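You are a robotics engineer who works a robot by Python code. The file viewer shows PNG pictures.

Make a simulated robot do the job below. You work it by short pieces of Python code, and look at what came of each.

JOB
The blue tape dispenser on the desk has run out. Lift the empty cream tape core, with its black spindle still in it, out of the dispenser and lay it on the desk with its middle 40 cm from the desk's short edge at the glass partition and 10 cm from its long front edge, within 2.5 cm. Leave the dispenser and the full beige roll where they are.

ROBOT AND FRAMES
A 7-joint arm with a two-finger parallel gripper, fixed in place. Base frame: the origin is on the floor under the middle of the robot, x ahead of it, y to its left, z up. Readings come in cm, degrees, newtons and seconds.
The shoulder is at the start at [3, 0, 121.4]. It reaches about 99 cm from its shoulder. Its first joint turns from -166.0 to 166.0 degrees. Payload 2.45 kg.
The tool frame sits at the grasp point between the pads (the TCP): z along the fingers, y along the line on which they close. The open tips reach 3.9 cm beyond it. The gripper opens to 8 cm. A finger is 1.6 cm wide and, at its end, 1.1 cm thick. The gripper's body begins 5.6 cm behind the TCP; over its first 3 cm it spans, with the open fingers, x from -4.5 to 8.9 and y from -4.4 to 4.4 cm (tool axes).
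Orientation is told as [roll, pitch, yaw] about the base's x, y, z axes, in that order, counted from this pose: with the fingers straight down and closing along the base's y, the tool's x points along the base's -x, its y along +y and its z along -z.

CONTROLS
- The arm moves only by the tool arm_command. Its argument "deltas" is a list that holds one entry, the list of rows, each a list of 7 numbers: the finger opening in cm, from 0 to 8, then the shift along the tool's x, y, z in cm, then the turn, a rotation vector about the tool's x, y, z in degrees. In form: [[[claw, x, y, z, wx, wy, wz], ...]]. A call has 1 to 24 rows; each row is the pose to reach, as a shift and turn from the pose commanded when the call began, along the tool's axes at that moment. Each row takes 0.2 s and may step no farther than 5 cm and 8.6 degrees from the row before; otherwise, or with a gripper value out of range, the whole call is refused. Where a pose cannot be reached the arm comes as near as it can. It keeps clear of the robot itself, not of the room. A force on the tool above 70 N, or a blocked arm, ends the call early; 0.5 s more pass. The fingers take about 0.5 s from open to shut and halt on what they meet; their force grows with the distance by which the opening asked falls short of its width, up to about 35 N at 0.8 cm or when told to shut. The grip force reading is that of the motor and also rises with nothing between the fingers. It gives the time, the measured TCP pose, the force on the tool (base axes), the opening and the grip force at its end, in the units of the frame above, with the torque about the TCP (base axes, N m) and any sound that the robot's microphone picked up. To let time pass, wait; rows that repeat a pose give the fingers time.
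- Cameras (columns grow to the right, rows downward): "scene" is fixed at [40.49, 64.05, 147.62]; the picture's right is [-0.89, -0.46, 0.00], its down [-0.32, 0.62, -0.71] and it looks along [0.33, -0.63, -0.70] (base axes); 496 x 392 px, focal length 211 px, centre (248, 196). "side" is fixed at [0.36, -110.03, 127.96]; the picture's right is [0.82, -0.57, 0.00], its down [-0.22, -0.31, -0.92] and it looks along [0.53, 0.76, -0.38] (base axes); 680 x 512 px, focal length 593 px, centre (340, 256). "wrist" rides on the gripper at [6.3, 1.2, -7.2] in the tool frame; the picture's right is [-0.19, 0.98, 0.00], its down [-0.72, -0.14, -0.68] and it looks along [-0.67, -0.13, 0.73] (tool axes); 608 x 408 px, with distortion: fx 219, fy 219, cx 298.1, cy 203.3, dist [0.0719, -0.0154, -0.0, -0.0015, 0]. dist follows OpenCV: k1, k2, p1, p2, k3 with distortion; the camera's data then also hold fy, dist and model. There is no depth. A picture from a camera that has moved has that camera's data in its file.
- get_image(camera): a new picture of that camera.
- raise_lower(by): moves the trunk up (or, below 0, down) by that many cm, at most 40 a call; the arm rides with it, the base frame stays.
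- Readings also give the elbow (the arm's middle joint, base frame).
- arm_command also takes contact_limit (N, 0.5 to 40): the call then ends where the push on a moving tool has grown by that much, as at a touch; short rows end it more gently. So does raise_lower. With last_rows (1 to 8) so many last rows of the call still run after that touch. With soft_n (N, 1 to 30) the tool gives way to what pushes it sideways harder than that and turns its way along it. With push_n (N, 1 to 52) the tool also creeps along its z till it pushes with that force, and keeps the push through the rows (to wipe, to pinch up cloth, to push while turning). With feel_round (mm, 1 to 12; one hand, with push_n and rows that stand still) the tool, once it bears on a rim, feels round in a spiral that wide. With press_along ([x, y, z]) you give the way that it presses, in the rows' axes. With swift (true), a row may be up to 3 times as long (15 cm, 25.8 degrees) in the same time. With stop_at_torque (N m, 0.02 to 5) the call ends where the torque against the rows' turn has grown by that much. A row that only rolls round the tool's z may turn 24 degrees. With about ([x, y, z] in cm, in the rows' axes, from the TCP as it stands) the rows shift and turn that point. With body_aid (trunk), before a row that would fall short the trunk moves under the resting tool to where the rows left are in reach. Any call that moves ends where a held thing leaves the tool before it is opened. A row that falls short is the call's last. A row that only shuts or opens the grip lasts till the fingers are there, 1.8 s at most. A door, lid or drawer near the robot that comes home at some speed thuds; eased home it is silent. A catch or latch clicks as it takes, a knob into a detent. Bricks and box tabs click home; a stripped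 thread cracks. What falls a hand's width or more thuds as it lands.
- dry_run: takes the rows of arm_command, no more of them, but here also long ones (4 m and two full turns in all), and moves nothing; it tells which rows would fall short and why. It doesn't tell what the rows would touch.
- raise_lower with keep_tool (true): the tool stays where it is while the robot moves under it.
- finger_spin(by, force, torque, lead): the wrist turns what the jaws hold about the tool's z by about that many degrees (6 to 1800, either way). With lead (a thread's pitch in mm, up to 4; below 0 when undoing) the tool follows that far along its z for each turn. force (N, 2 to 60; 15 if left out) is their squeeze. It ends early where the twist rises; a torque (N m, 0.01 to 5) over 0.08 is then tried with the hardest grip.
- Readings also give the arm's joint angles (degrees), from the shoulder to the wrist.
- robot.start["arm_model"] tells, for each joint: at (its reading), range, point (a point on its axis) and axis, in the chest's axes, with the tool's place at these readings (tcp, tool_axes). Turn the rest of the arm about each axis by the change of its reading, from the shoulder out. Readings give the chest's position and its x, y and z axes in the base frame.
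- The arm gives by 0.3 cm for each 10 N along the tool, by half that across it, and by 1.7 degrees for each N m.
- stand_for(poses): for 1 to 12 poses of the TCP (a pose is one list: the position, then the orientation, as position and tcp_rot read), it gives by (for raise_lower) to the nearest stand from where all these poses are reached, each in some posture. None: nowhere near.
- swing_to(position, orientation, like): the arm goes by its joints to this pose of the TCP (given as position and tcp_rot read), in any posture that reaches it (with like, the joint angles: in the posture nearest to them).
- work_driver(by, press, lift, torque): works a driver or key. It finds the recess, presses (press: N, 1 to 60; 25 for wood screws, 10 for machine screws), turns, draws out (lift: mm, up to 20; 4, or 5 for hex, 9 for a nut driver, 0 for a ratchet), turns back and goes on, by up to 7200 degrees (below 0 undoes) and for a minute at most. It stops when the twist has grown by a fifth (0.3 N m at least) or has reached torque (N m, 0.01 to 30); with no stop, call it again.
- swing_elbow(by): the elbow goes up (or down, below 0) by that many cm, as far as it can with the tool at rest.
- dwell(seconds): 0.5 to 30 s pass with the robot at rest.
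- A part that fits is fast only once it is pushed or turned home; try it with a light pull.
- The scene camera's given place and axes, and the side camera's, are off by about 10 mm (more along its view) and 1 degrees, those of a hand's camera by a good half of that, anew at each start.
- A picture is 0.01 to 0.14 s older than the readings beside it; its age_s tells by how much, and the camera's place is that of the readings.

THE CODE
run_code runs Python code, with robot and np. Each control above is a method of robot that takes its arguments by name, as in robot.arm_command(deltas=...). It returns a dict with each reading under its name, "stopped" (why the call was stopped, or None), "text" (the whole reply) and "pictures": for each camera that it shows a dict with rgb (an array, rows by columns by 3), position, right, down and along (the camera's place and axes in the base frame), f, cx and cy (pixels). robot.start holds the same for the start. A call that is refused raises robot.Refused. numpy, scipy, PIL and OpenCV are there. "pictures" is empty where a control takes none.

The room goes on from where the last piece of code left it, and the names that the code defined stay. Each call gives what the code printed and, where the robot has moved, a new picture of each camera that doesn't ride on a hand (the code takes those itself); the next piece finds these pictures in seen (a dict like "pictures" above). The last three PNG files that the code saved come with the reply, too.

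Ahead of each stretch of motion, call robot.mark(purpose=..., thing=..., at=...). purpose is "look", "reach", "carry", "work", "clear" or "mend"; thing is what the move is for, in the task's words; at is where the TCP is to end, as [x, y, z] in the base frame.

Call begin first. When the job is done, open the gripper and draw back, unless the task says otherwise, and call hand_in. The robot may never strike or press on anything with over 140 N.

Request:
begin()

```text
The code runs in /workdir/runs/start0.
t: 0.0
position: [31.16, 29.93, 109.18]
tcp_rot: [0.0, 0.0, 0.0]
contact_force: [-0.5, 0.5, 0.3]
ft_torque: [0.0, 0.03, 0.0]
opening: 8.0
grasp_force: 0.1
joint angles: [-53.3, 19.0, -7.6, 127.3, 4.4, 33.9, 42.6]
elbow: [13.56, 13.19, 158.37]
trunk travel left (down, up): [-24.2, 29.8]
chest position: [-0.19, -0.02, 121.35]
chest axes: [[1.0, -0.0002, -0.0003], [0.0002, 1.0, -0.0001], [0.0003, 0.0001, 1.0]]
at 0 s; pictures: scene, side
```

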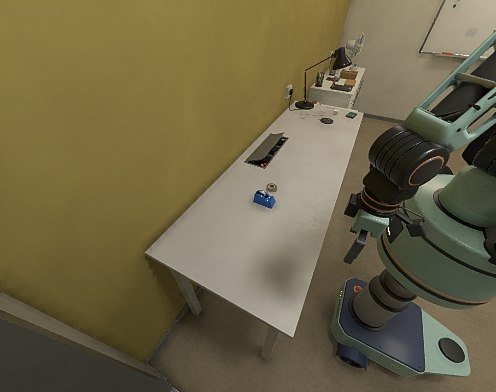

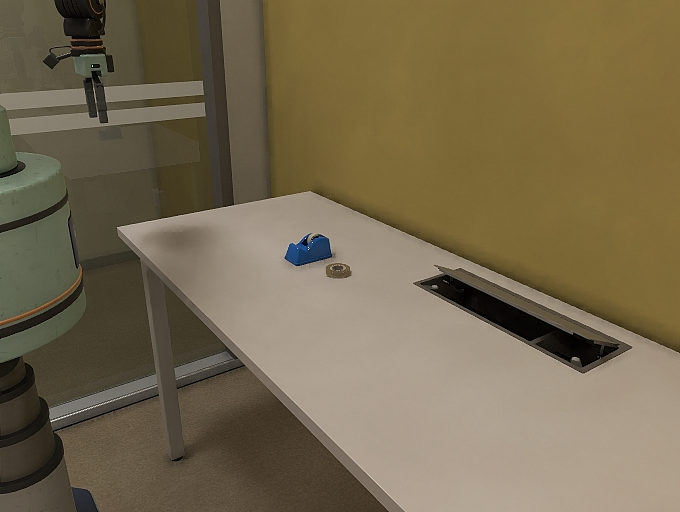

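```python
import numpy as np, cv2
from PIL import Image
print(robot.start.keys())
print(robot.start['arm_model'])
P=robot.start['pictures']
for k,v in P.items():
    print(k,{a:b for a,b in v.items() if a!='rgb'})
def crop(p,box,s,name):
    im=Image.fromarray(np.asarray(p['rgb']).astype(np.uint8)).crop(box)
    im=im.resize((im.width*s,im.height*s),Image.BICUBIC); im.save(name)
crop(P['side'],(270,215,370,295),10,'a.png')
crop(P['scene'],(235,170,295,220),14,'b.png')
w=robot.get_image(camera='wrist')
print(w.keys())
W0=w['pictures']['wrist']
print({a:b for a,b in W0.items() if a!='rgb'})
crop(W0,(0,0,608,408),2,'c.png')
```

```text
dict_keys(['stopped', 'text', 't', 'position', 'tcp_rot', 'contact_force', 'ft_torque', 'opening', 'grasp_force', 'joint angles', 'elbow', 'trunk travel left (down, up)', 'chest position', 'chest axes', 'pictures', 'arm_model'])
{'at': [-53.35, 18.96, -7.56, 127.32, 4.35, 33.91, 42.58], 'range': [[-164.0, 164.0], [-84.0, 118.0], [-147.0, 147.0], [2.0, 147.0], [-164.0, 164.0], [-115.0, 115.0], [-172.0, 172.0]], 'point': [[2.97, -0.01, -17.28], [2.97, -0.02, 0.03], [5.33, 3.16, 11.54], [13.46, 13.22, 37.12], [20.59, 20.18, 29.38], [31.07, 29.8, 8.27], [31.08, 29.8, 1.27]], 'axis': [[0.0003, 0.0001, -1.0], [-0.8023, 0.597, -0.0001], [0.1938, 0.2606, 0.9458], [-0.7211, 0.6916, -0.0428], [0.4116, 0.3778, -0.8294], [-0.6767, 0.7363, -0.0004], [0.001, 0.0003, -1.0]], 'slides': [False, False, False, False, False, False, False], 'tcp': [31.09, 29.8, -12.1], 'tool_axes': [[-1.0, -0.0001, -0.001], [-0.0001, 1.0, 0.0003], [0.001, 0.0003, -1.0]]}
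scene {'position': array([ 40.49,  64.05, 147.62]), 'right': array([-0.8893, -0.4572,  0.    ]), 'down': array([-0.321 ,  0.6244, -0.7121]), 'along': array([ 0.3256, -0.6333, -0.7021]), 'f': 211.3, 'cx': 248.0, 'cy': 196.0, 'age_s': 0.044}
wrist {'position': array([ 24.92,  31.12, 116.48]), 'right': array([ 0.1934,  0.9811, -0.001 ]), 'down': array([ 0.7177, -0.1407,  0.682 ]), 'along': array([ 0.669 , -0.1326, -0.7313]), 'f': 219.0, 'cx': 298.1, 'cy': 203.3, 'fy': 219.0, 'dist': array([ 0.0719, -0.0154, -0.    , -0.0015,  0.    ]), 'model': 'radial', 'age_s': 0.047}
side {'position': array([   0.36, -110.03,  127.96]), 'right': array([ 0.8187, -0.5742,  0.    ]), 'down': array([-0.2198, -0.3134, -0.9238]), 'along': array([ 0.5305,  0.7564, -0.3828]), 'f': 593.4, 'cx': 340.0, 'cy': 256.0, 'age_s': 0.032}
dict_keys(['stopped', 'text', 'taken', 'pictures'])
{'position': array([ 24.92,  31.12, 116.48]), 'right': array([ 0.1934,  0.9811, -0.001 ]), 'down': array([ 0.7177, -0.1407,  0.682 ]), 'along': array([ 0.669 , -0.1326, -0.7313]), 'f': 219.0, 'cx': 298.1, 'cy': 203.3, 'fy': 219.0, 'dist': array([ 0.0719, -0.0154, -0.    , -0.0015,  0.    ]), 'model': 'radial', 'age_s': 0.047}
at 0 s; pictures: a.png, b.png, c.png
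```

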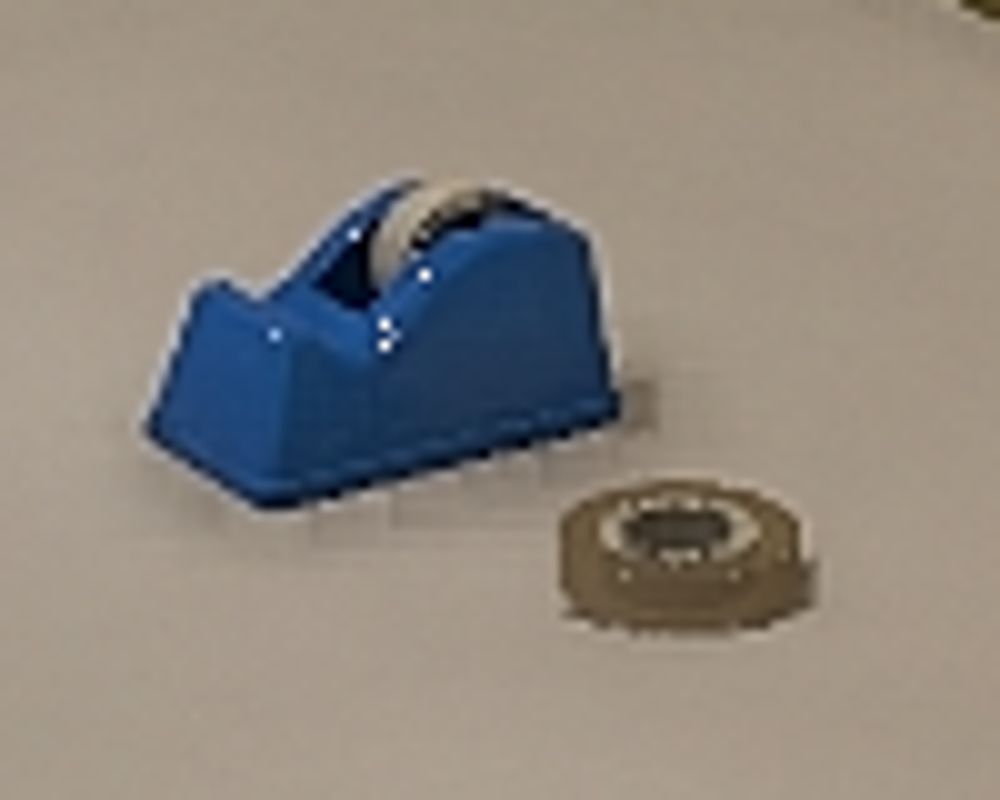

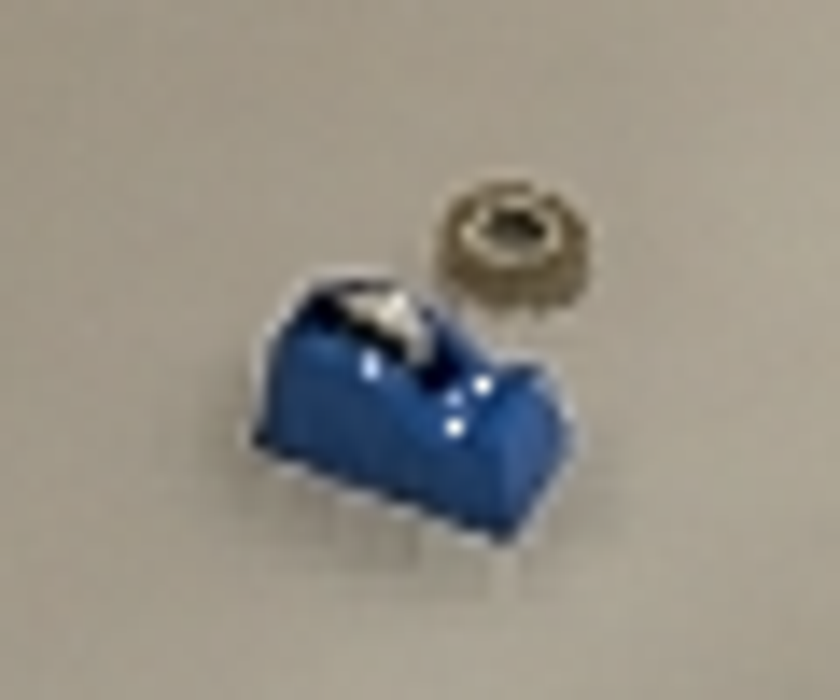

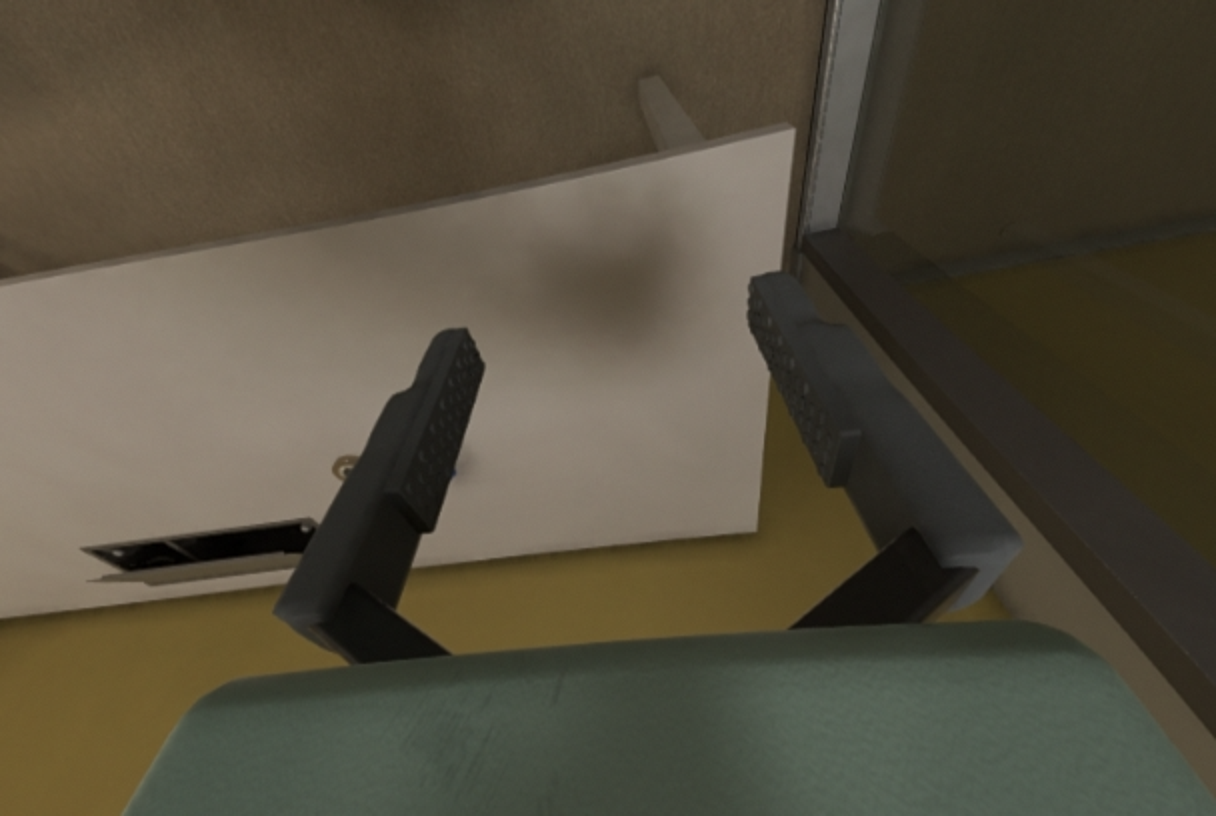

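```python
def ray(p,u,v):
    if 'dist' in p:
        K=np.array([[p['f'],0,p['cx']],[0,p['fy'],p['cy']],[0,0,1]])
        x,y=cv2.undistortPointsIter(np.array([[[u,v]]],float),K,np.array(p['dist'],float),None,None,(3,100,1e-9))[0,0]
    else:
        x,y=(u-p['cx'])/p['f'],(v-p['cy'])/p['f']
    d=x*p['right']+y*p['down']+p['along']
    return np.array(p['position'],float),d/np.linalg.norm(d)
def tri(rs):
    A=np.zeros((3,3));b=np.zeros(3)
    for o,d in rs:
        M=np.eye(3)-np.outer(d,d);A+=M;b+=M@o
    X=np.linalg.solve(A,b)
    return X.round(2),[round(float(np.linalg.norm(np.cross(X-o,d))),2) for o,d in rs]
def onz(p,u,v,z):
    o,d=ray(p,u,v);return (o+d*(z-o[2])/d[2])
def proj(p,X):
    X=np.atleast_2d(X).astype(float)-p['position']
    c=np.stack([X@p['right'],X@p['down'],X@p['along']],1)
    K=np.array([[p['f'],0,p['cx']],[0,p.get('fy',p['f']),p['cy']],[0,0,1]])
    return cv2.projectPoints(c,np.zeros(3),np.zeros(3),K,np.array(p.get('dist',np.zeros(5)),float))[0][:,0]
S,D=P['scene'],P['side']
print('front corner',tri([ray(S,294,336),ray(D,117.5,227.5),ray(W0,397.5,64)]))
print('back corner',tri([ray(S,145,252),ray(D,310,191),ray(W0,378.5,266)]))
print('roll',tri([ray(S,235+515/14,170+228/14),ray(D,270+68,215+52.8),ray(W0,174,234)]))
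print('core top',tri([ray(S,235+385/14,170+305/14),ray(D,270+45,215+19)]))
crop(S,(120,200,340,370),5,'a.png')
crop(D,(100,170,340,290),5,'b.png')
crop(D,(0,0,680,512),2,'c.png')
```

```text
front corner (array([36.2 , 44.52, 75.22]), [0.69, 0.83, 0.4])
back corner (array([96.28, 44.35, 75.11]), [0.82, 0.62, 0.84])
roll (array([ 67.01, -13.11,  75.9 ]), [0.8, 0.83, 0.04])
core top (array([67.81, -2.79, 80.4 ]), [0.84, 0.84])
at 0 s; pictures: a.png, b.png, c.png
```

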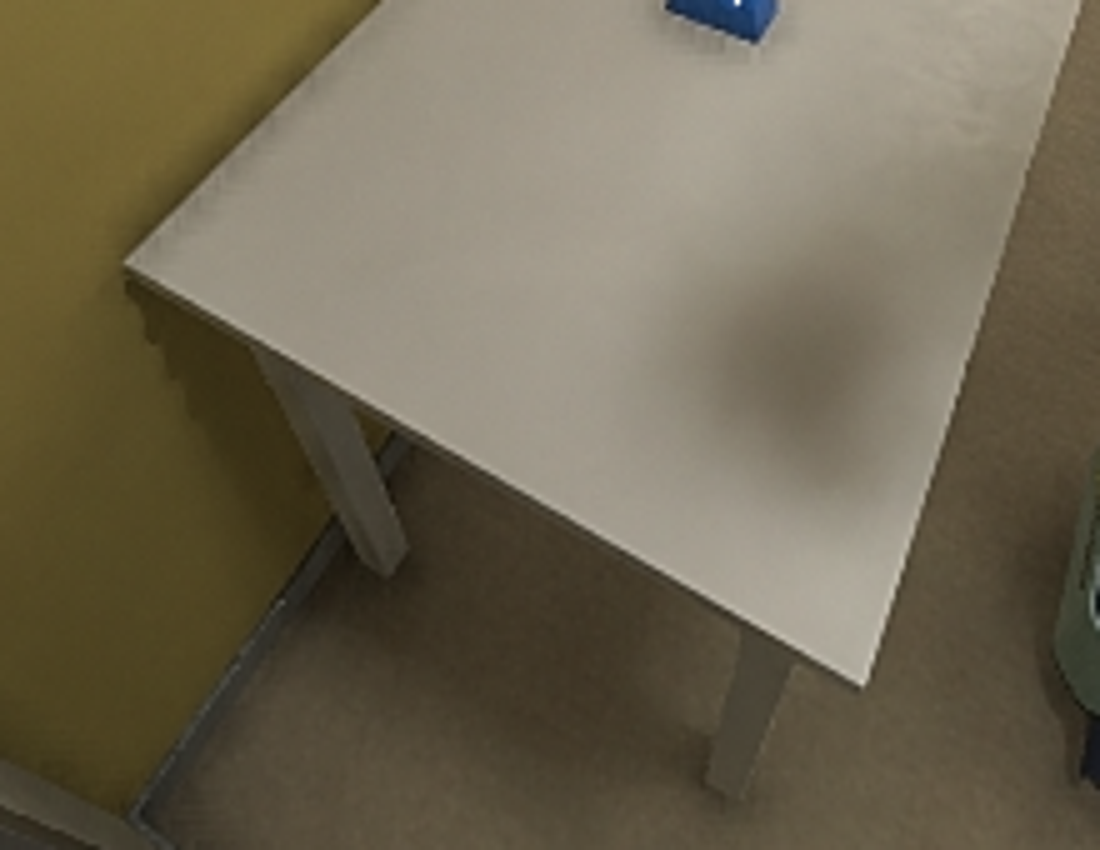

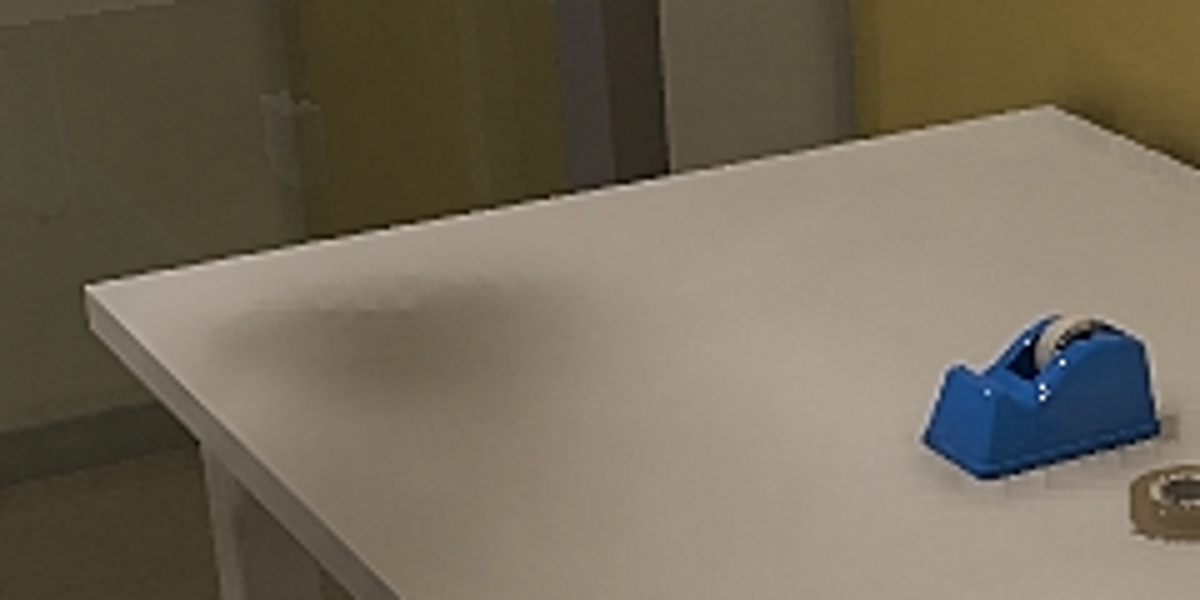

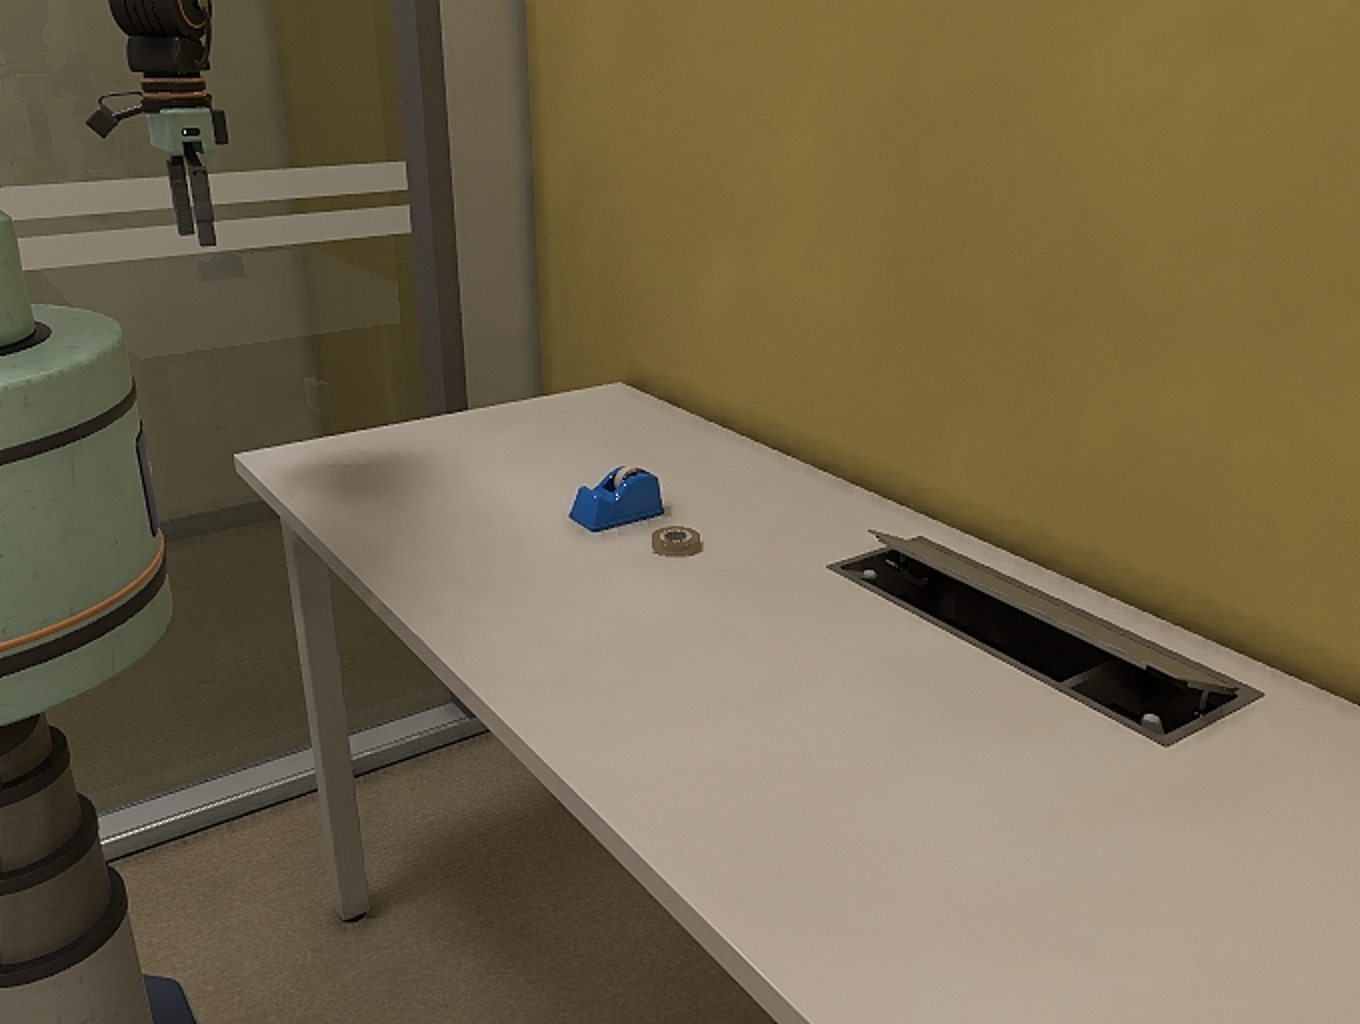

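```python
for z in (74,75):
    print('z',z)
    for n,(u,v) in dict(fl=(14.3,43.5),fr=(26.5,51),br=(62.2,41.8)).items():
        print('side',n,onz(D,270+u-.5,215+v-.5,z).round(1))
    for n,(u,v) in dict(bl=(250,447),fl=(508,548),fr=(575,440)).items():
        print('scene',n,onz(S,235+u/14-.5,170+v/14-.5,z).round(1))
    print('edge side',[onz(D,u,v,z).round(1) for u,v in [(117,227),(405,511),(310,191),(679,352)]])
    print('edge scene',[onz(S,u,v,z).round(1) for u,v in [(292.5,337),(335.5,200),(144.5,252),(364,113)]])
    print('edge wrist',[onz(W0,u,v,z).round(1) for u,v in [(397.5,64),(0,143),(378.5,266),(0,309)]])
def sharp(p,box,s,name,gain=1.0):
    a=np.asarray(p['rgb']).astype(np.float32)[box[1]:box[3],box[0]:box[2]]
    a=cv2.resize(a,None,fx=s,fy=s,interpolation=cv2.INTER_CUBIC)
    a=255*(np.clip(a,0,255)/255)**(1/gain)
    Image.fromarray(a.astype(np.uint8)).save(name)
ims=[robot.get_image(camera='side')['pictures']['side']['rgb'].astype(float) for i in range(8)]
Dm=dict(D);Dm['rgb']=np.mean(ims,0)
sharp(Dm,(280,225,340,270),18,'a.png',1.5)
```

```text
z 74
side fl [63.6  3.2 74. ]
side fr [63.6 -2.3 74. ]
side br [73.4 -2.4 74. ]
scene bl [71.  0. 74.]
scene fl [61.3  0.3 74. ]
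scene fr [61.2 -5.4 74. ]
edge side [array([37.7, 47.8, 74. ]), array([ 36.7, -71.4,  74. ]), array([98.7, 47. , 74. ]), array([ 98. , -71.7,  74. ])]
edge scene [array([35.7, 44.5, 74. ]), array([ 35.5, -19.4,  74. ]), array([96.4, 43.9, 74. ]), array([  34.1, -132.8,   74. ])]
edge wrist [array([36.5, 45.3, 74. ]), array([ 36.3, -31.4,  74. ]), array([99.2, 45.6, 74. ]), array([  99.3, -111.1,   74. ])]
z 75
side fl [62.4  1.1 75. ]
side fr [62.5 -4.3 75. ]
side br [72.1 -4.4 75. ]
scene bl [70.6  0.9 75. ]
scene fl [61.   1.1 75. ]
scene fr [60.9 -4.5 75. ]
edge side [array([37. , 44.9, 75. ]), array([ 36.1, -72.1,  75. ]), array([96.9, 44.1, 75. ]), array([ 96.1, -72.5,  75. ])]
edge scene [array([35.8, 44.7, 75. ]), array([ 35.5, -18.2,  75. ]), array([95.6, 44.2, 75. ]), array([  34.2, -130.2,   75. ])]
edge wrist [array([36.2, 45. , 75. ]), array([ 36.1, -29.9,  75. ]), array([97.4, 45.2, 75. ]), array([  97.6, -107.7,   75. ])]
at 0 s; pictures: a.png
```

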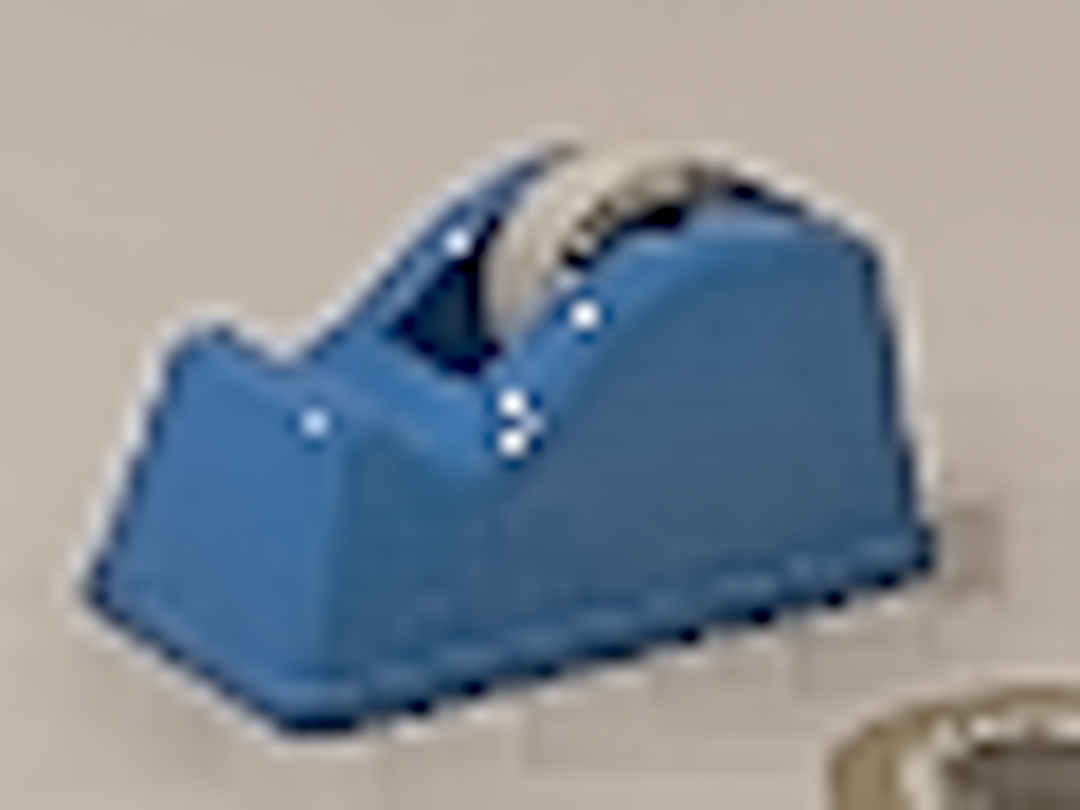

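```python
from scipy.spatial.transform import Rotation as Rot
R0=np.diag([-1.,1,-1])
def RM(rpy): return Rot.from_euler('xyz',rpy,degrees=True).as_matrix()@R0
cur=dict(p=np.array(robot.start['position'],float),R=RM(robot.start['tcp_rot']),o=8.0)
def rows_for(poses):
    out=[]
    for p,R,o in poses:
        d=cur['R'].T@(np.array(p)-cur['p'])
        w=Rot.from_matrix(cur['R'].T@R).as_rotvec(degrees=True)
        out.append([float(o),*map(float,d),*map(float,w)])
    return out
def path(p1,R1,o1,n,ctrl=None):
    p0=cur['p'];p1=np.array(p1,float);w=Rot.from_matrix(cur['R'].T@R1).as_rotvec()
    pts=[p0]+[np.array(c,float) for c in (ctrl or [])]+[p1]
    res=[]
    for i in range(1,n+1):
        t=i/n;s=t*t*(3-2*t)
        q=list(pts)
        while len(q)>1:q=[a*(1-s)+b*s for a,b in zip(q,q[1:])]
        res.append((q[0],cur['R']@Rot.from_rotvec(w*s).as_matrix(),o1))
    return res
def go(poses,**kw):
    r=robot.arm_command(deltas=[rows_for(poses)],**kw)
    if r['stopped'] is None:
        cur.update(p=np.array(poses[-1][0]),R=poses[-1][1],o=poses[-1][2])
    else:
        cur.update(p=np.array(r['position'],float),R=RM(r['tcp_rot']),o=poses[-1][2])
    print(r['text']);return r
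for yaw in (90,-90):
    pp=path([67.8,-1.7,92],RM([0,0,yaw]),4.2,18,ctrl=[[62,3,105]])
    print(robot.dry_run(deltas=[rows_for(pp)])['text'])
    print(robot.stand_for(poses=[[68,-1.7,83,0,0,yaw],[46,4.7,80,0,0,yaw]])['text'])
sharp(Dm,(35,30,135,130),9,'a.png',1.6)
```

```text
every row is in reach
by: -10.0
every row is in reach
by: -10.0
at 0 s; pictures: scene, side, a.png
```

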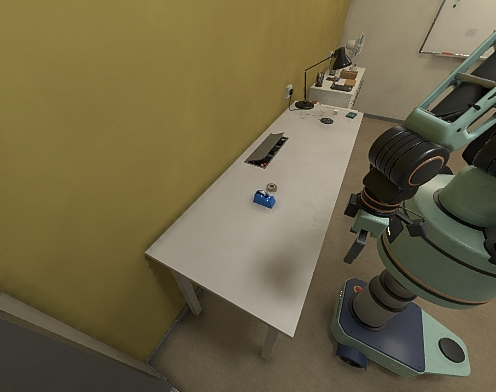

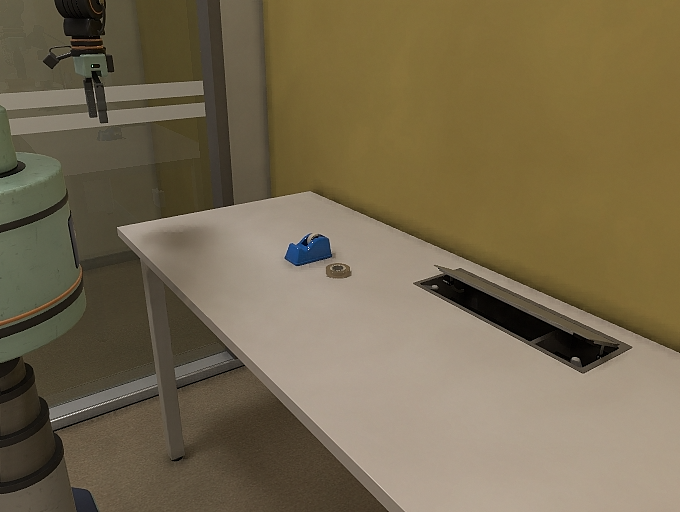

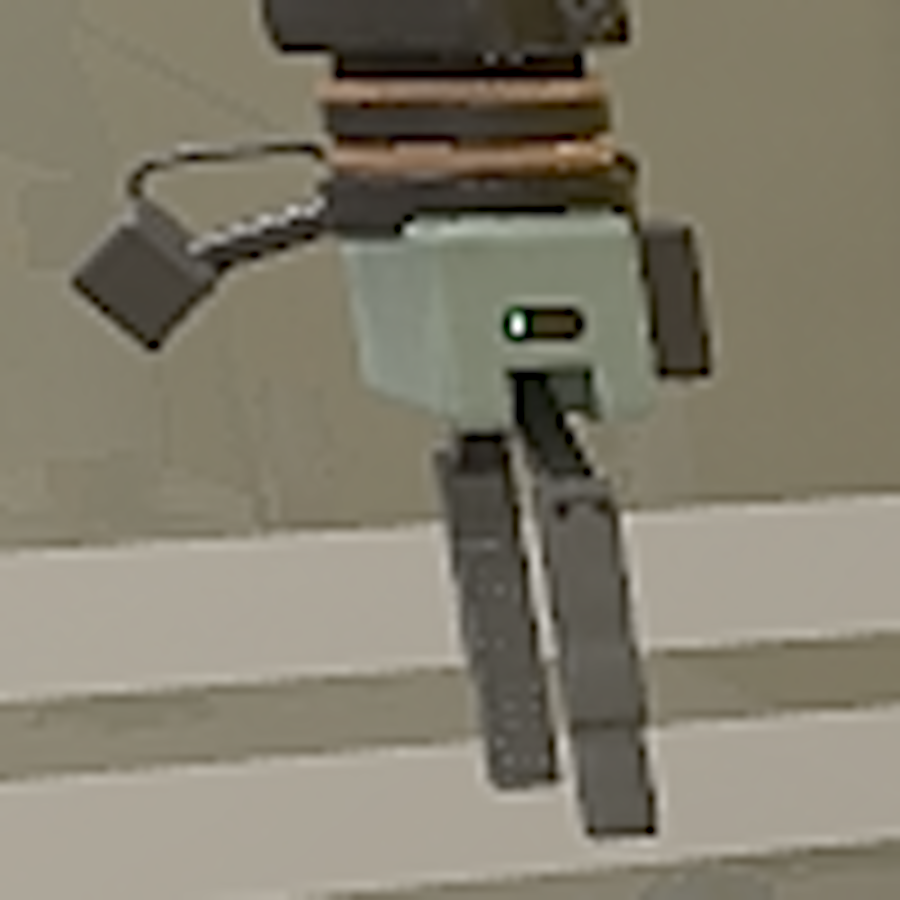

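```python
for yaw in (90,-90,0):
    R=RM([0,0,yaw])
    pp=[([67.8,-1.7,92],R,4.2),([68,-1.7,82.5],R,4.2),([68,-1.7,90],R,4.2),([46,4.7,88],R,4.2),([46,4.7,80],R,4.2),([46,4.7,79],R,4.2)]
    print(yaw,robot.dry_run(deltas=[rows_for(pp)])['text'])
    for q in ([68,-1.7,83],[46,4.7,80]):
        print(q,robot.stand_for(poses=[q+[0,0,yaw]])['text'])
```

```text
90 every row is in reach
[68, -1.7, 83] by: -10.0
[46, 4.7, 80] by: 0.0
-90 every row is in reach
[68, -1.7, 83] by: -10.0
[46, 4.7, 80] by: 0.0
0 every row is in reach
[68, -1.7, 83] by: -10.0
[46, 4.7, 80] by: 0.0
at 0 s; pictures: scene, side
```

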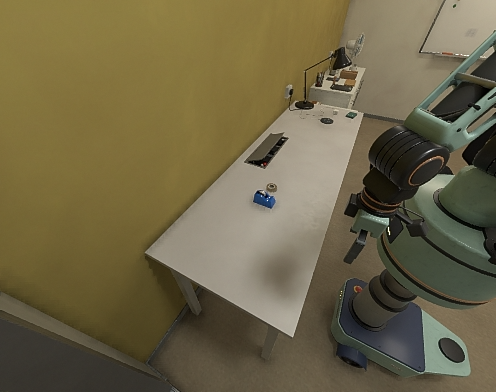

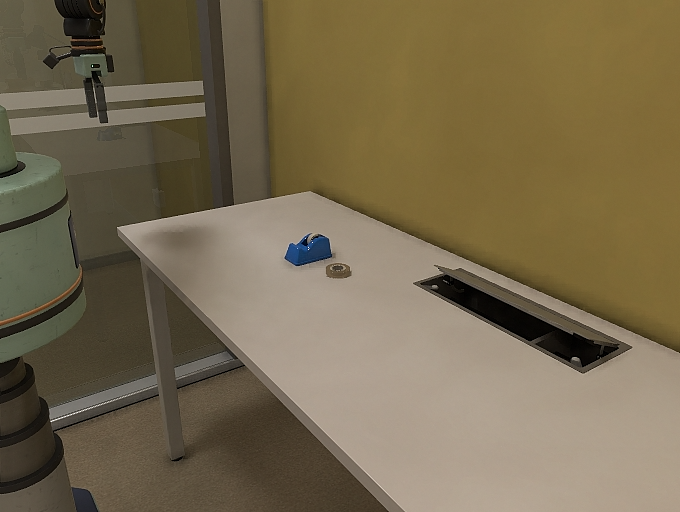

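```python
robot.mark(purpose='reach',thing='empty cream tape core',at=[68,-1.7,83.5])
r=go(path([65.5,1.6,92.5],RM([0,0,50]),4.2,16,ctrl=[[56,10,104]]))
def wrist(n=6):
    ws=[robot.get_image(camera='wrist')['pictures']['wrist'] for i in range(n)]
    w=dict(ws[-1]);w['rgb']=np.mean([x['rgb'].astype(float) for x in ws],0);return w
W1=wrist();r1=r
sharp(W1,(0,0,608,408),2,'a.png',1.3)
u,v=proj(W1,[67,-1.7,79])[0].astype(int);print(u,v)
sharp(W1,(u-70,v-70,u+70,v+70),8,'b.png',1.6)
```

```text
t: 4.2
position: [65.52, 1.4, 92.45]
tcp_rot: [0.2, 0.0, 49.9]
contact_force: [0.3, 0.0, 0.5]
ft_torque: [-0.01, 0.03, 0.01]
opening: 4.21
grasp_force: 0.0
joint angles: [2.2, 57.5, 5.3, 84.7, -7.0, 38.3, -43.8]
elbow: [39.36, -1.19, 140.01]
joints allow a turn about the tool's z of: [260.0, -160.0]
trunk travel left (down, up): [-24.2, 29.8]
chest position: [-0.18, -0.04, 121.35]
chest axes: [[1.0, -0.0002, -0.0003], [0.0002, 1.0, 0.0], [0.0003, 0.0, 1.0]]
257 84
at 4 s; pictures: scene, side, a.png, b.png
```

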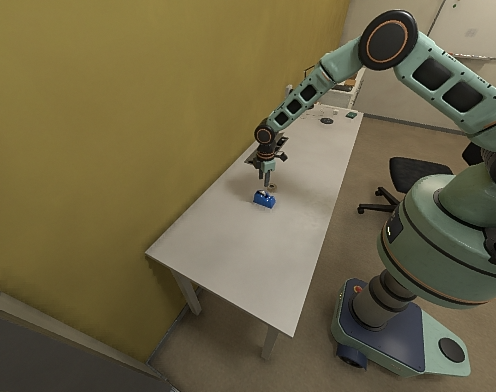

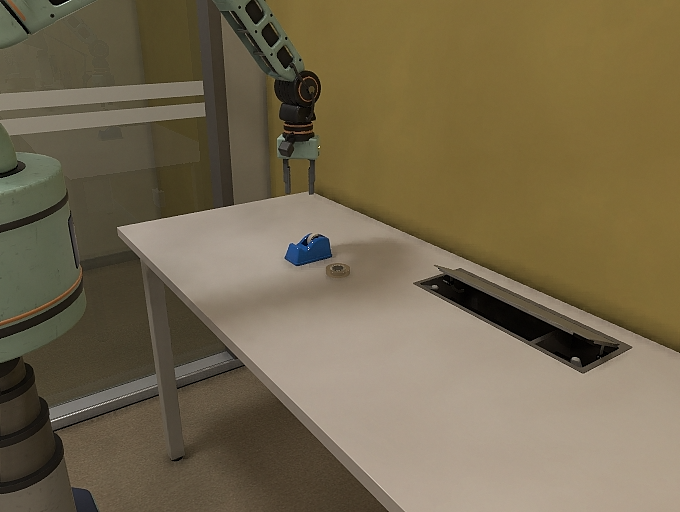

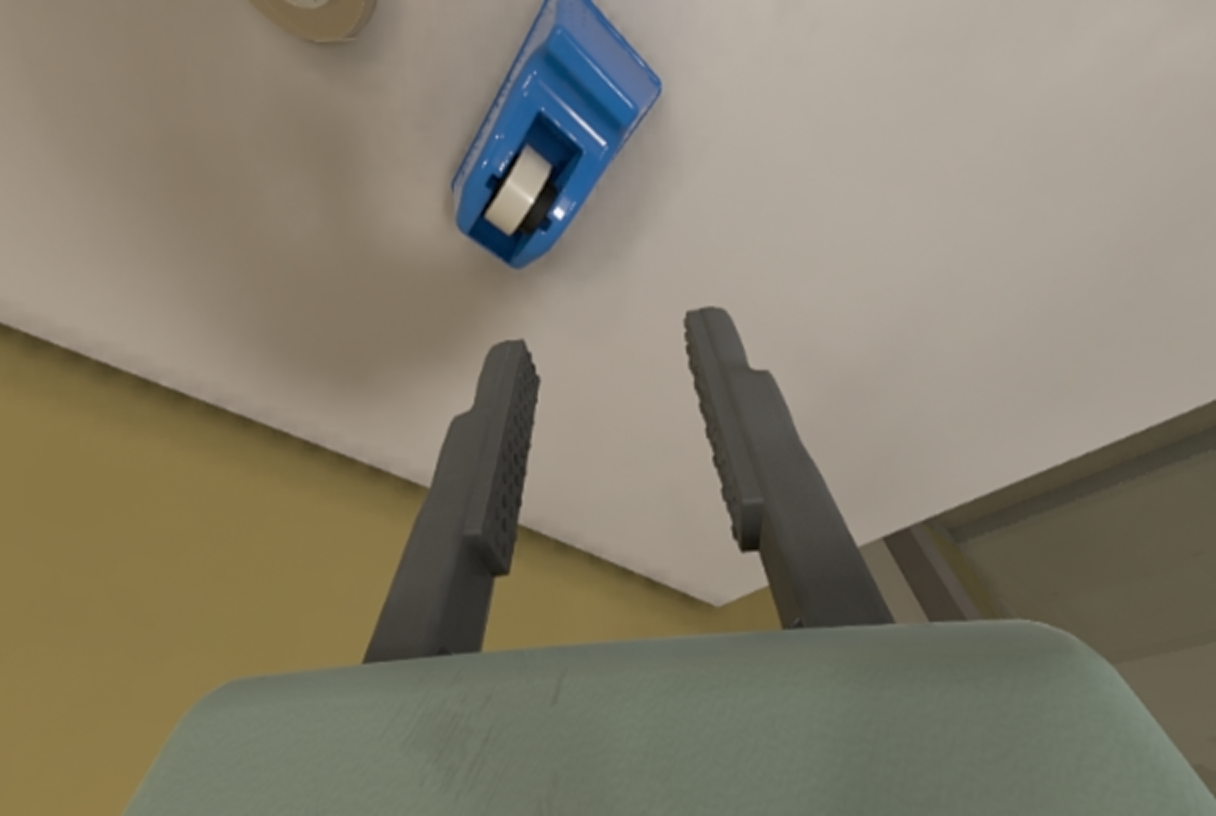

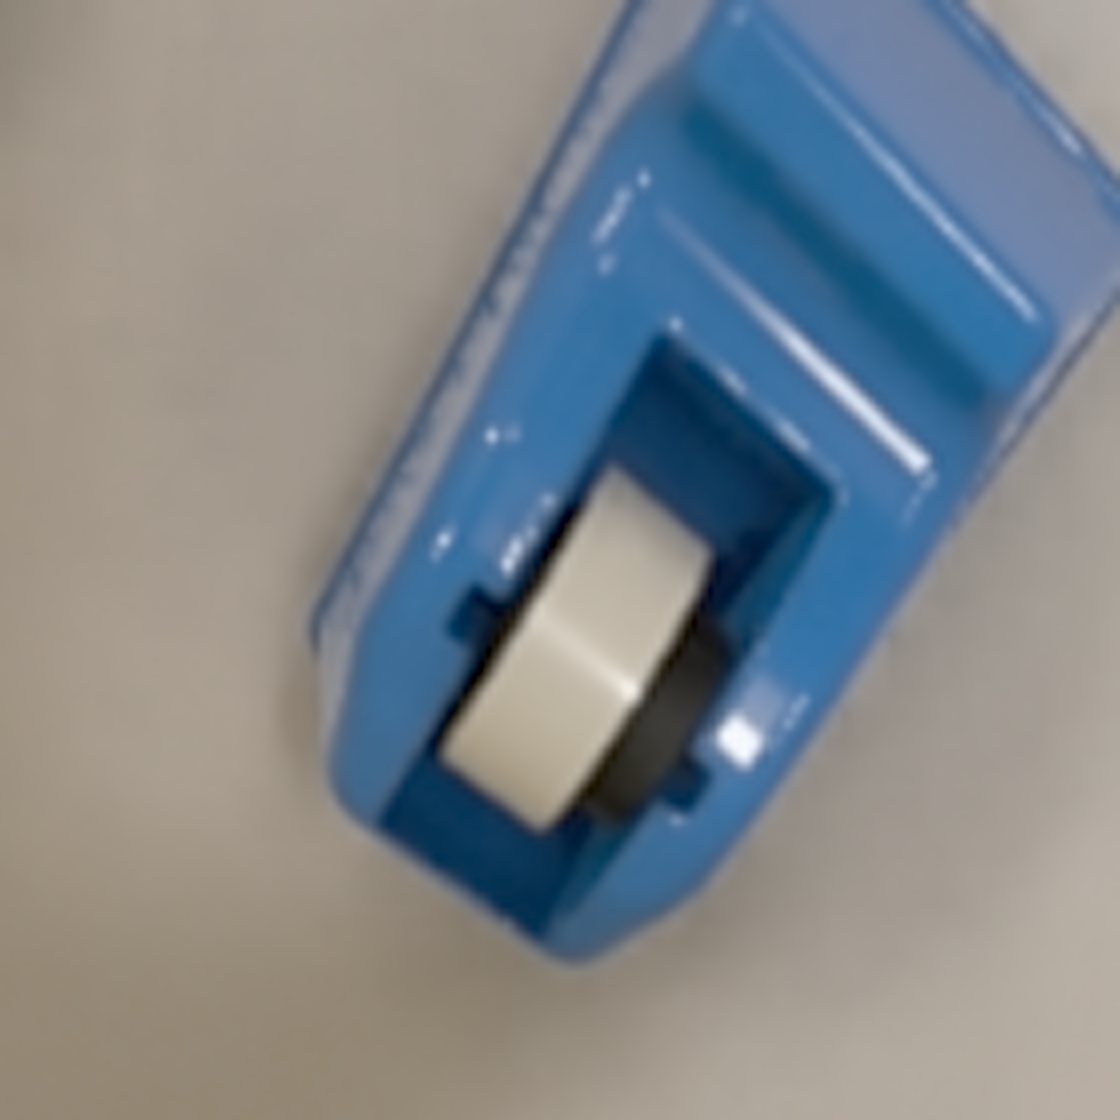

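```python
def c1(x,y): return (187+x/8-.5,14+y/8-.5)
def cd(x,y): return (280+x/18-.5,225+y/18-.5)
print('well front +y',tri([ray(W1,*c1(835,490)),ray(D,*cd(390,330))]))
print('well front -y',tri([ray(W1,*c1(665,335)),ray(D,*cd(475,378))]))
print('base front +y',tri([ray(W1,331,42),ray(D,*cd(85,595))]))
print('base back -y',tri([ray(W1,*c1(310,630)),ray(D,*cd(935,565))]))
def ortho(p,z,name,x0=60,x1=75,y0=-7,y1=4,s=70,g=1.6):
    xs=np.arange(x0,x1,1/s);ys=np.arange(y1,y0,-1/s)
    X,Y=np.meshgrid(xs,ys)
    uv=proj(p,np.stack([X.ravel(),Y.ravel(),np.full(X.size,z)],1)).reshape(*X.shape,2).astype(np.float32)
    a=cv2.remap(np.asarray(p['rgb'],np.float32),uv[...,0],uv[...,1],cv2.INTER_CUBIC)
    a=(255*(np.clip(a,0,255)/255)**(1/g)).astype(np.uint8).copy()
    for x in range(int(x0),int(x1)+1):
        cv2.putText(a,str(x),(int((x-x0)*s)-10,14),0,.5,(255,0,0),1)
        for y in range(int(y0),int(y1)+1):
            cv2.drawMarker(a,(int((x-x0)*s),int((y1-y)*s)),(255,0,0),0,7,1)
    for y in range(int(y0),int(y1)+1): cv2.putText(a,str(y),(4,int((y1-y)*s)+5),0,.5,(255,0,0),1)
    Image.fromarray(a).save(name)
ortho(W1,79.3,'a.png')
print(W1['position'])
def side(n=8):
    d=dict(D);d['rgb']=np.mean([robot.get_image(camera='side')['pictures']['side']['rgb'].astype(float) for i in range(n)],0);return d
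D1=side()
sharp(D1,(270,150,330,205),16,'b.png',1.6)
sharp(W1,(215,140,405,300),6,'c.png',1.8)
```

```text
well front +y (array([65.49, -0.2 , 78.36]), [0.81, 0.81])
well front -y (array([65.49, -2.32, 78.35]), [0.78, 0.78])
base front +y (array([61.84,  1.45, 75.16]), [0.78, 0.78])
base back -y (array([71.65, -3.94, 74.77]), [0.61, 0.61])
[60.55 -2.53 99.72]
at 4 s; pictures: a.png, b.png, c.png
```

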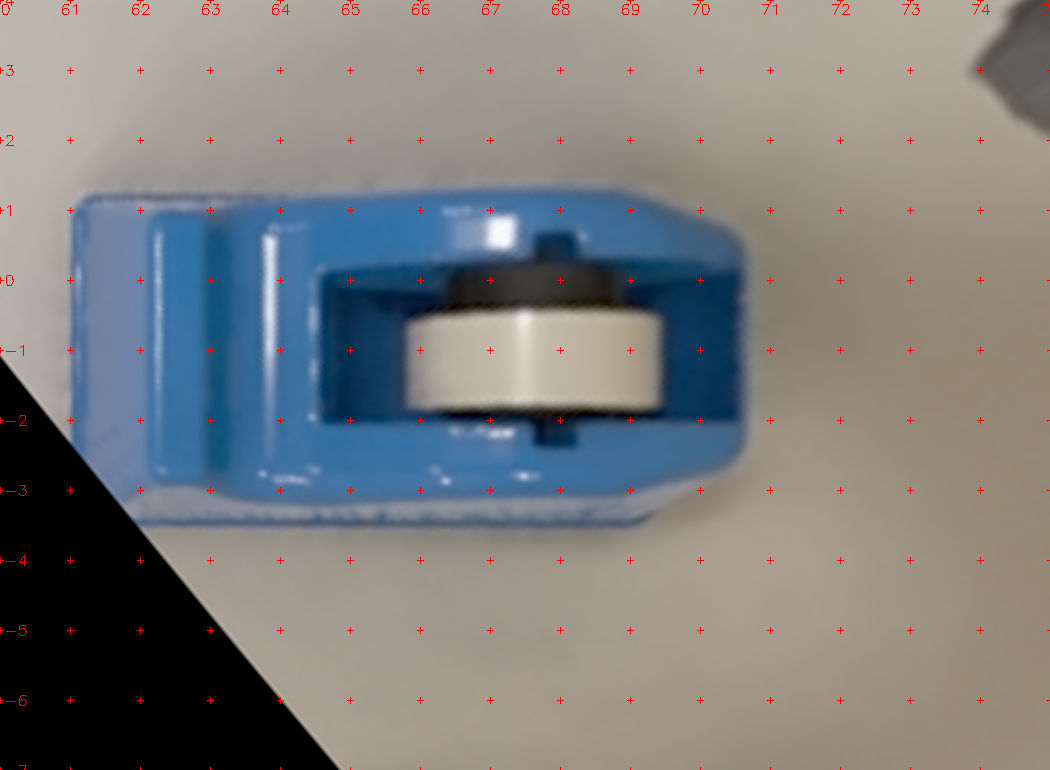

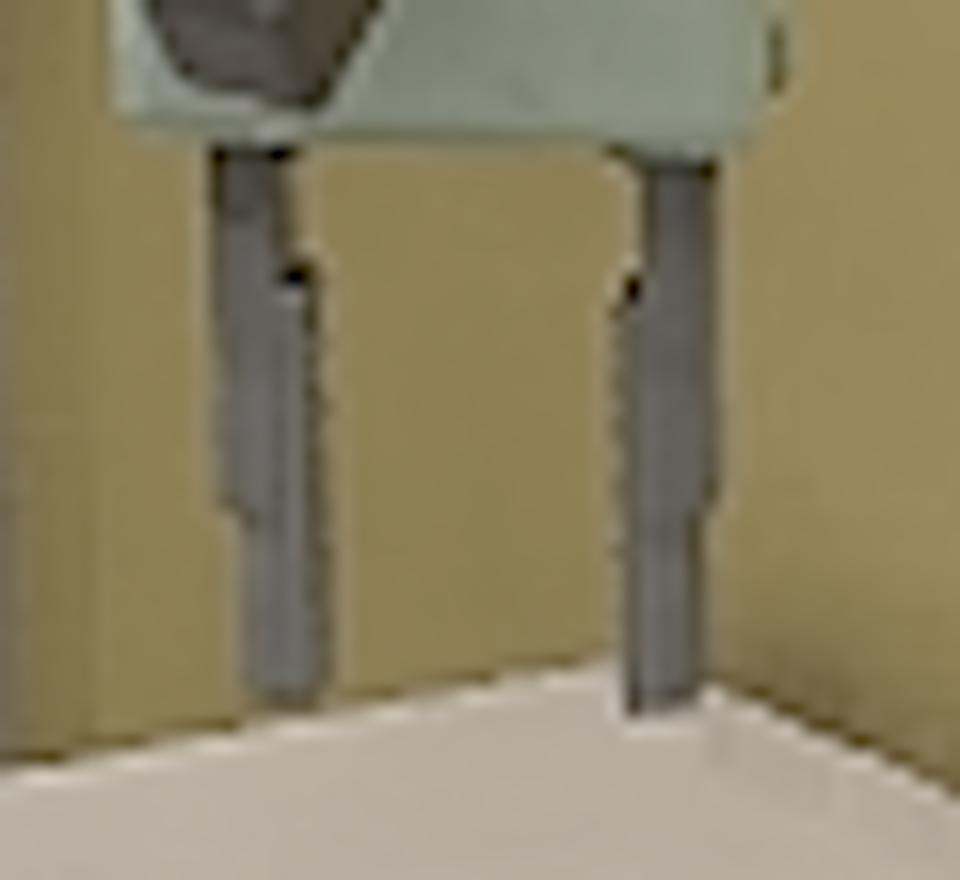

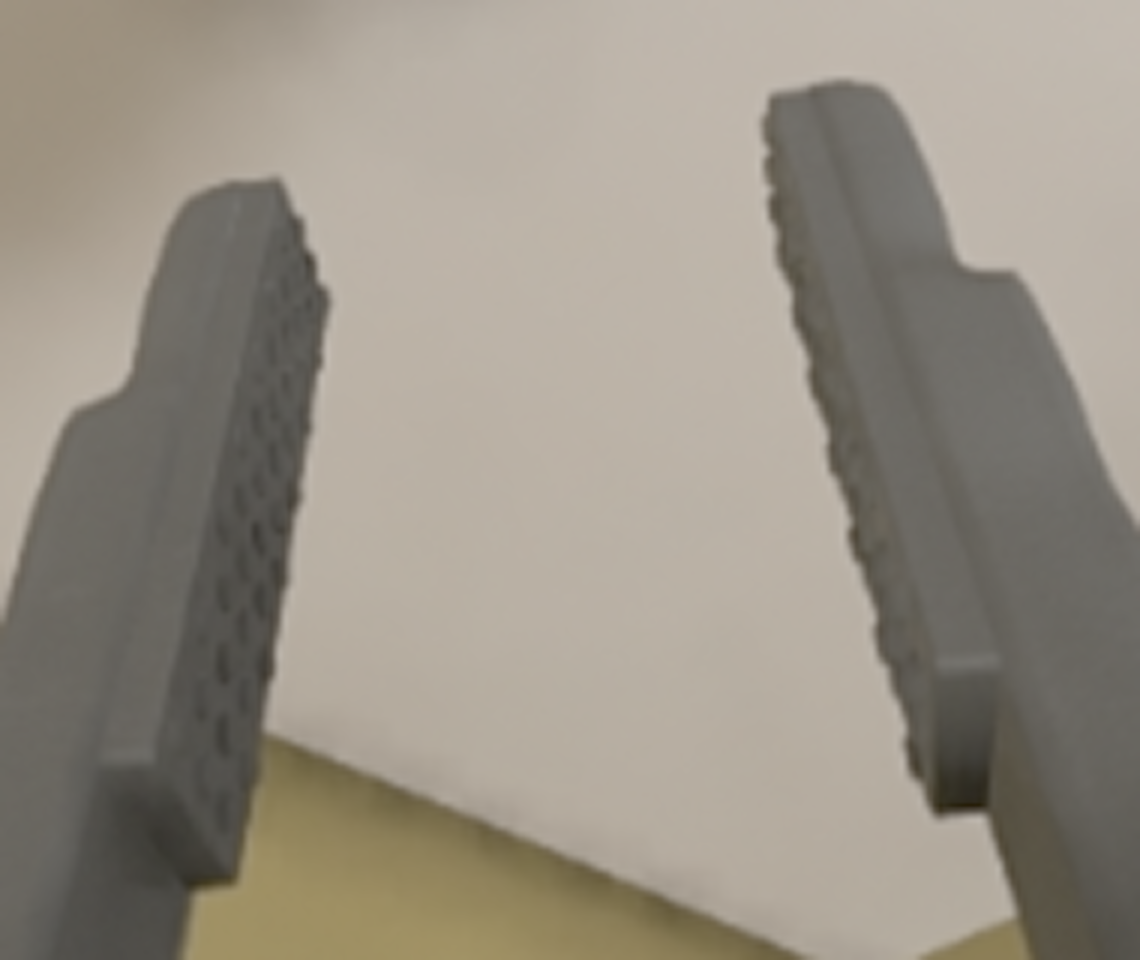

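```python
sharp(W0,(175,155,255,275),9,'a.png',2.2)
sharp(W0,(365,128,445,248),9,'b.png',2.2)
def totool(p,r):
    R=RM(r['tcp_rot']);q=dict(p)
    q['position']=R.T@(p['position']-np.array(r['position']))
    for k in('right','down','along'):q[k]=R.T@p[k]
    return q
T0=totool(W0,robot.start);T1=totool(W1,r1)
for T in (T0,T1): print([T[k].round(4) for k in ('position','right','down','along')])
def onx(p,u,v,x):
    o,d=ray(p,u,v);return (o+d*(x-o[0])/d[0]).round(2)
for n,(x,y,xx) in dict(Ltipnear=(280,178,.8),Ltipfar=(328,295,-.8),Ltopnear=(155,762,.8),Ltopfar=(235,882,-.8),Rtipnear=(770,95,.8),Rtopnear=(938,662,.8),Rtopfar=(935,815,-.8),Rtipout=(890,95,.8),Rstep=(955,262,.8),Rstep2=(1018,272,.8)).items():
    print(n,onx(T1,215+x/6-.5,140+y/6-.5,xx))
```

```text
[array([ 6.24,  1.19, -7.3 ]), array([-0.1934,  0.9811,  0.001 ]), array([-0.7177, -0.1407, -0.682 ]), array([-0.669 , -0.1326,  0.7313])]
[array([ 6.2074,  1.2956, -7.2655]), array([-1.924e-01,  9.813e-01,  1.000e-04]), array([-0.7175, -0.1407, -0.6821]), array([-0.6693, -0.1314,  0.7312])]
Ltipnear [ 0.8  -1.53  1.35]
Ltipfar [-0.8  -1.66  1.86]
Ltopnear [ 0.8  -1.51 -3.74]
Ltopfar [-0.8  -1.67 -3.56]
Rtipnear [0.8  2.26 1.35]
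Rtopnear [ 0.8   2.29 -3.67]
Rtopfar [-0.8   2.33 -3.56]
Rtipout [0.8  3.07 1.08]
Rstep [ 0.8   3.05 -0.86]
Rstep2 [ 0.8   3.37 -1.04]
at 4 s; pictures: a.png, b.png
```

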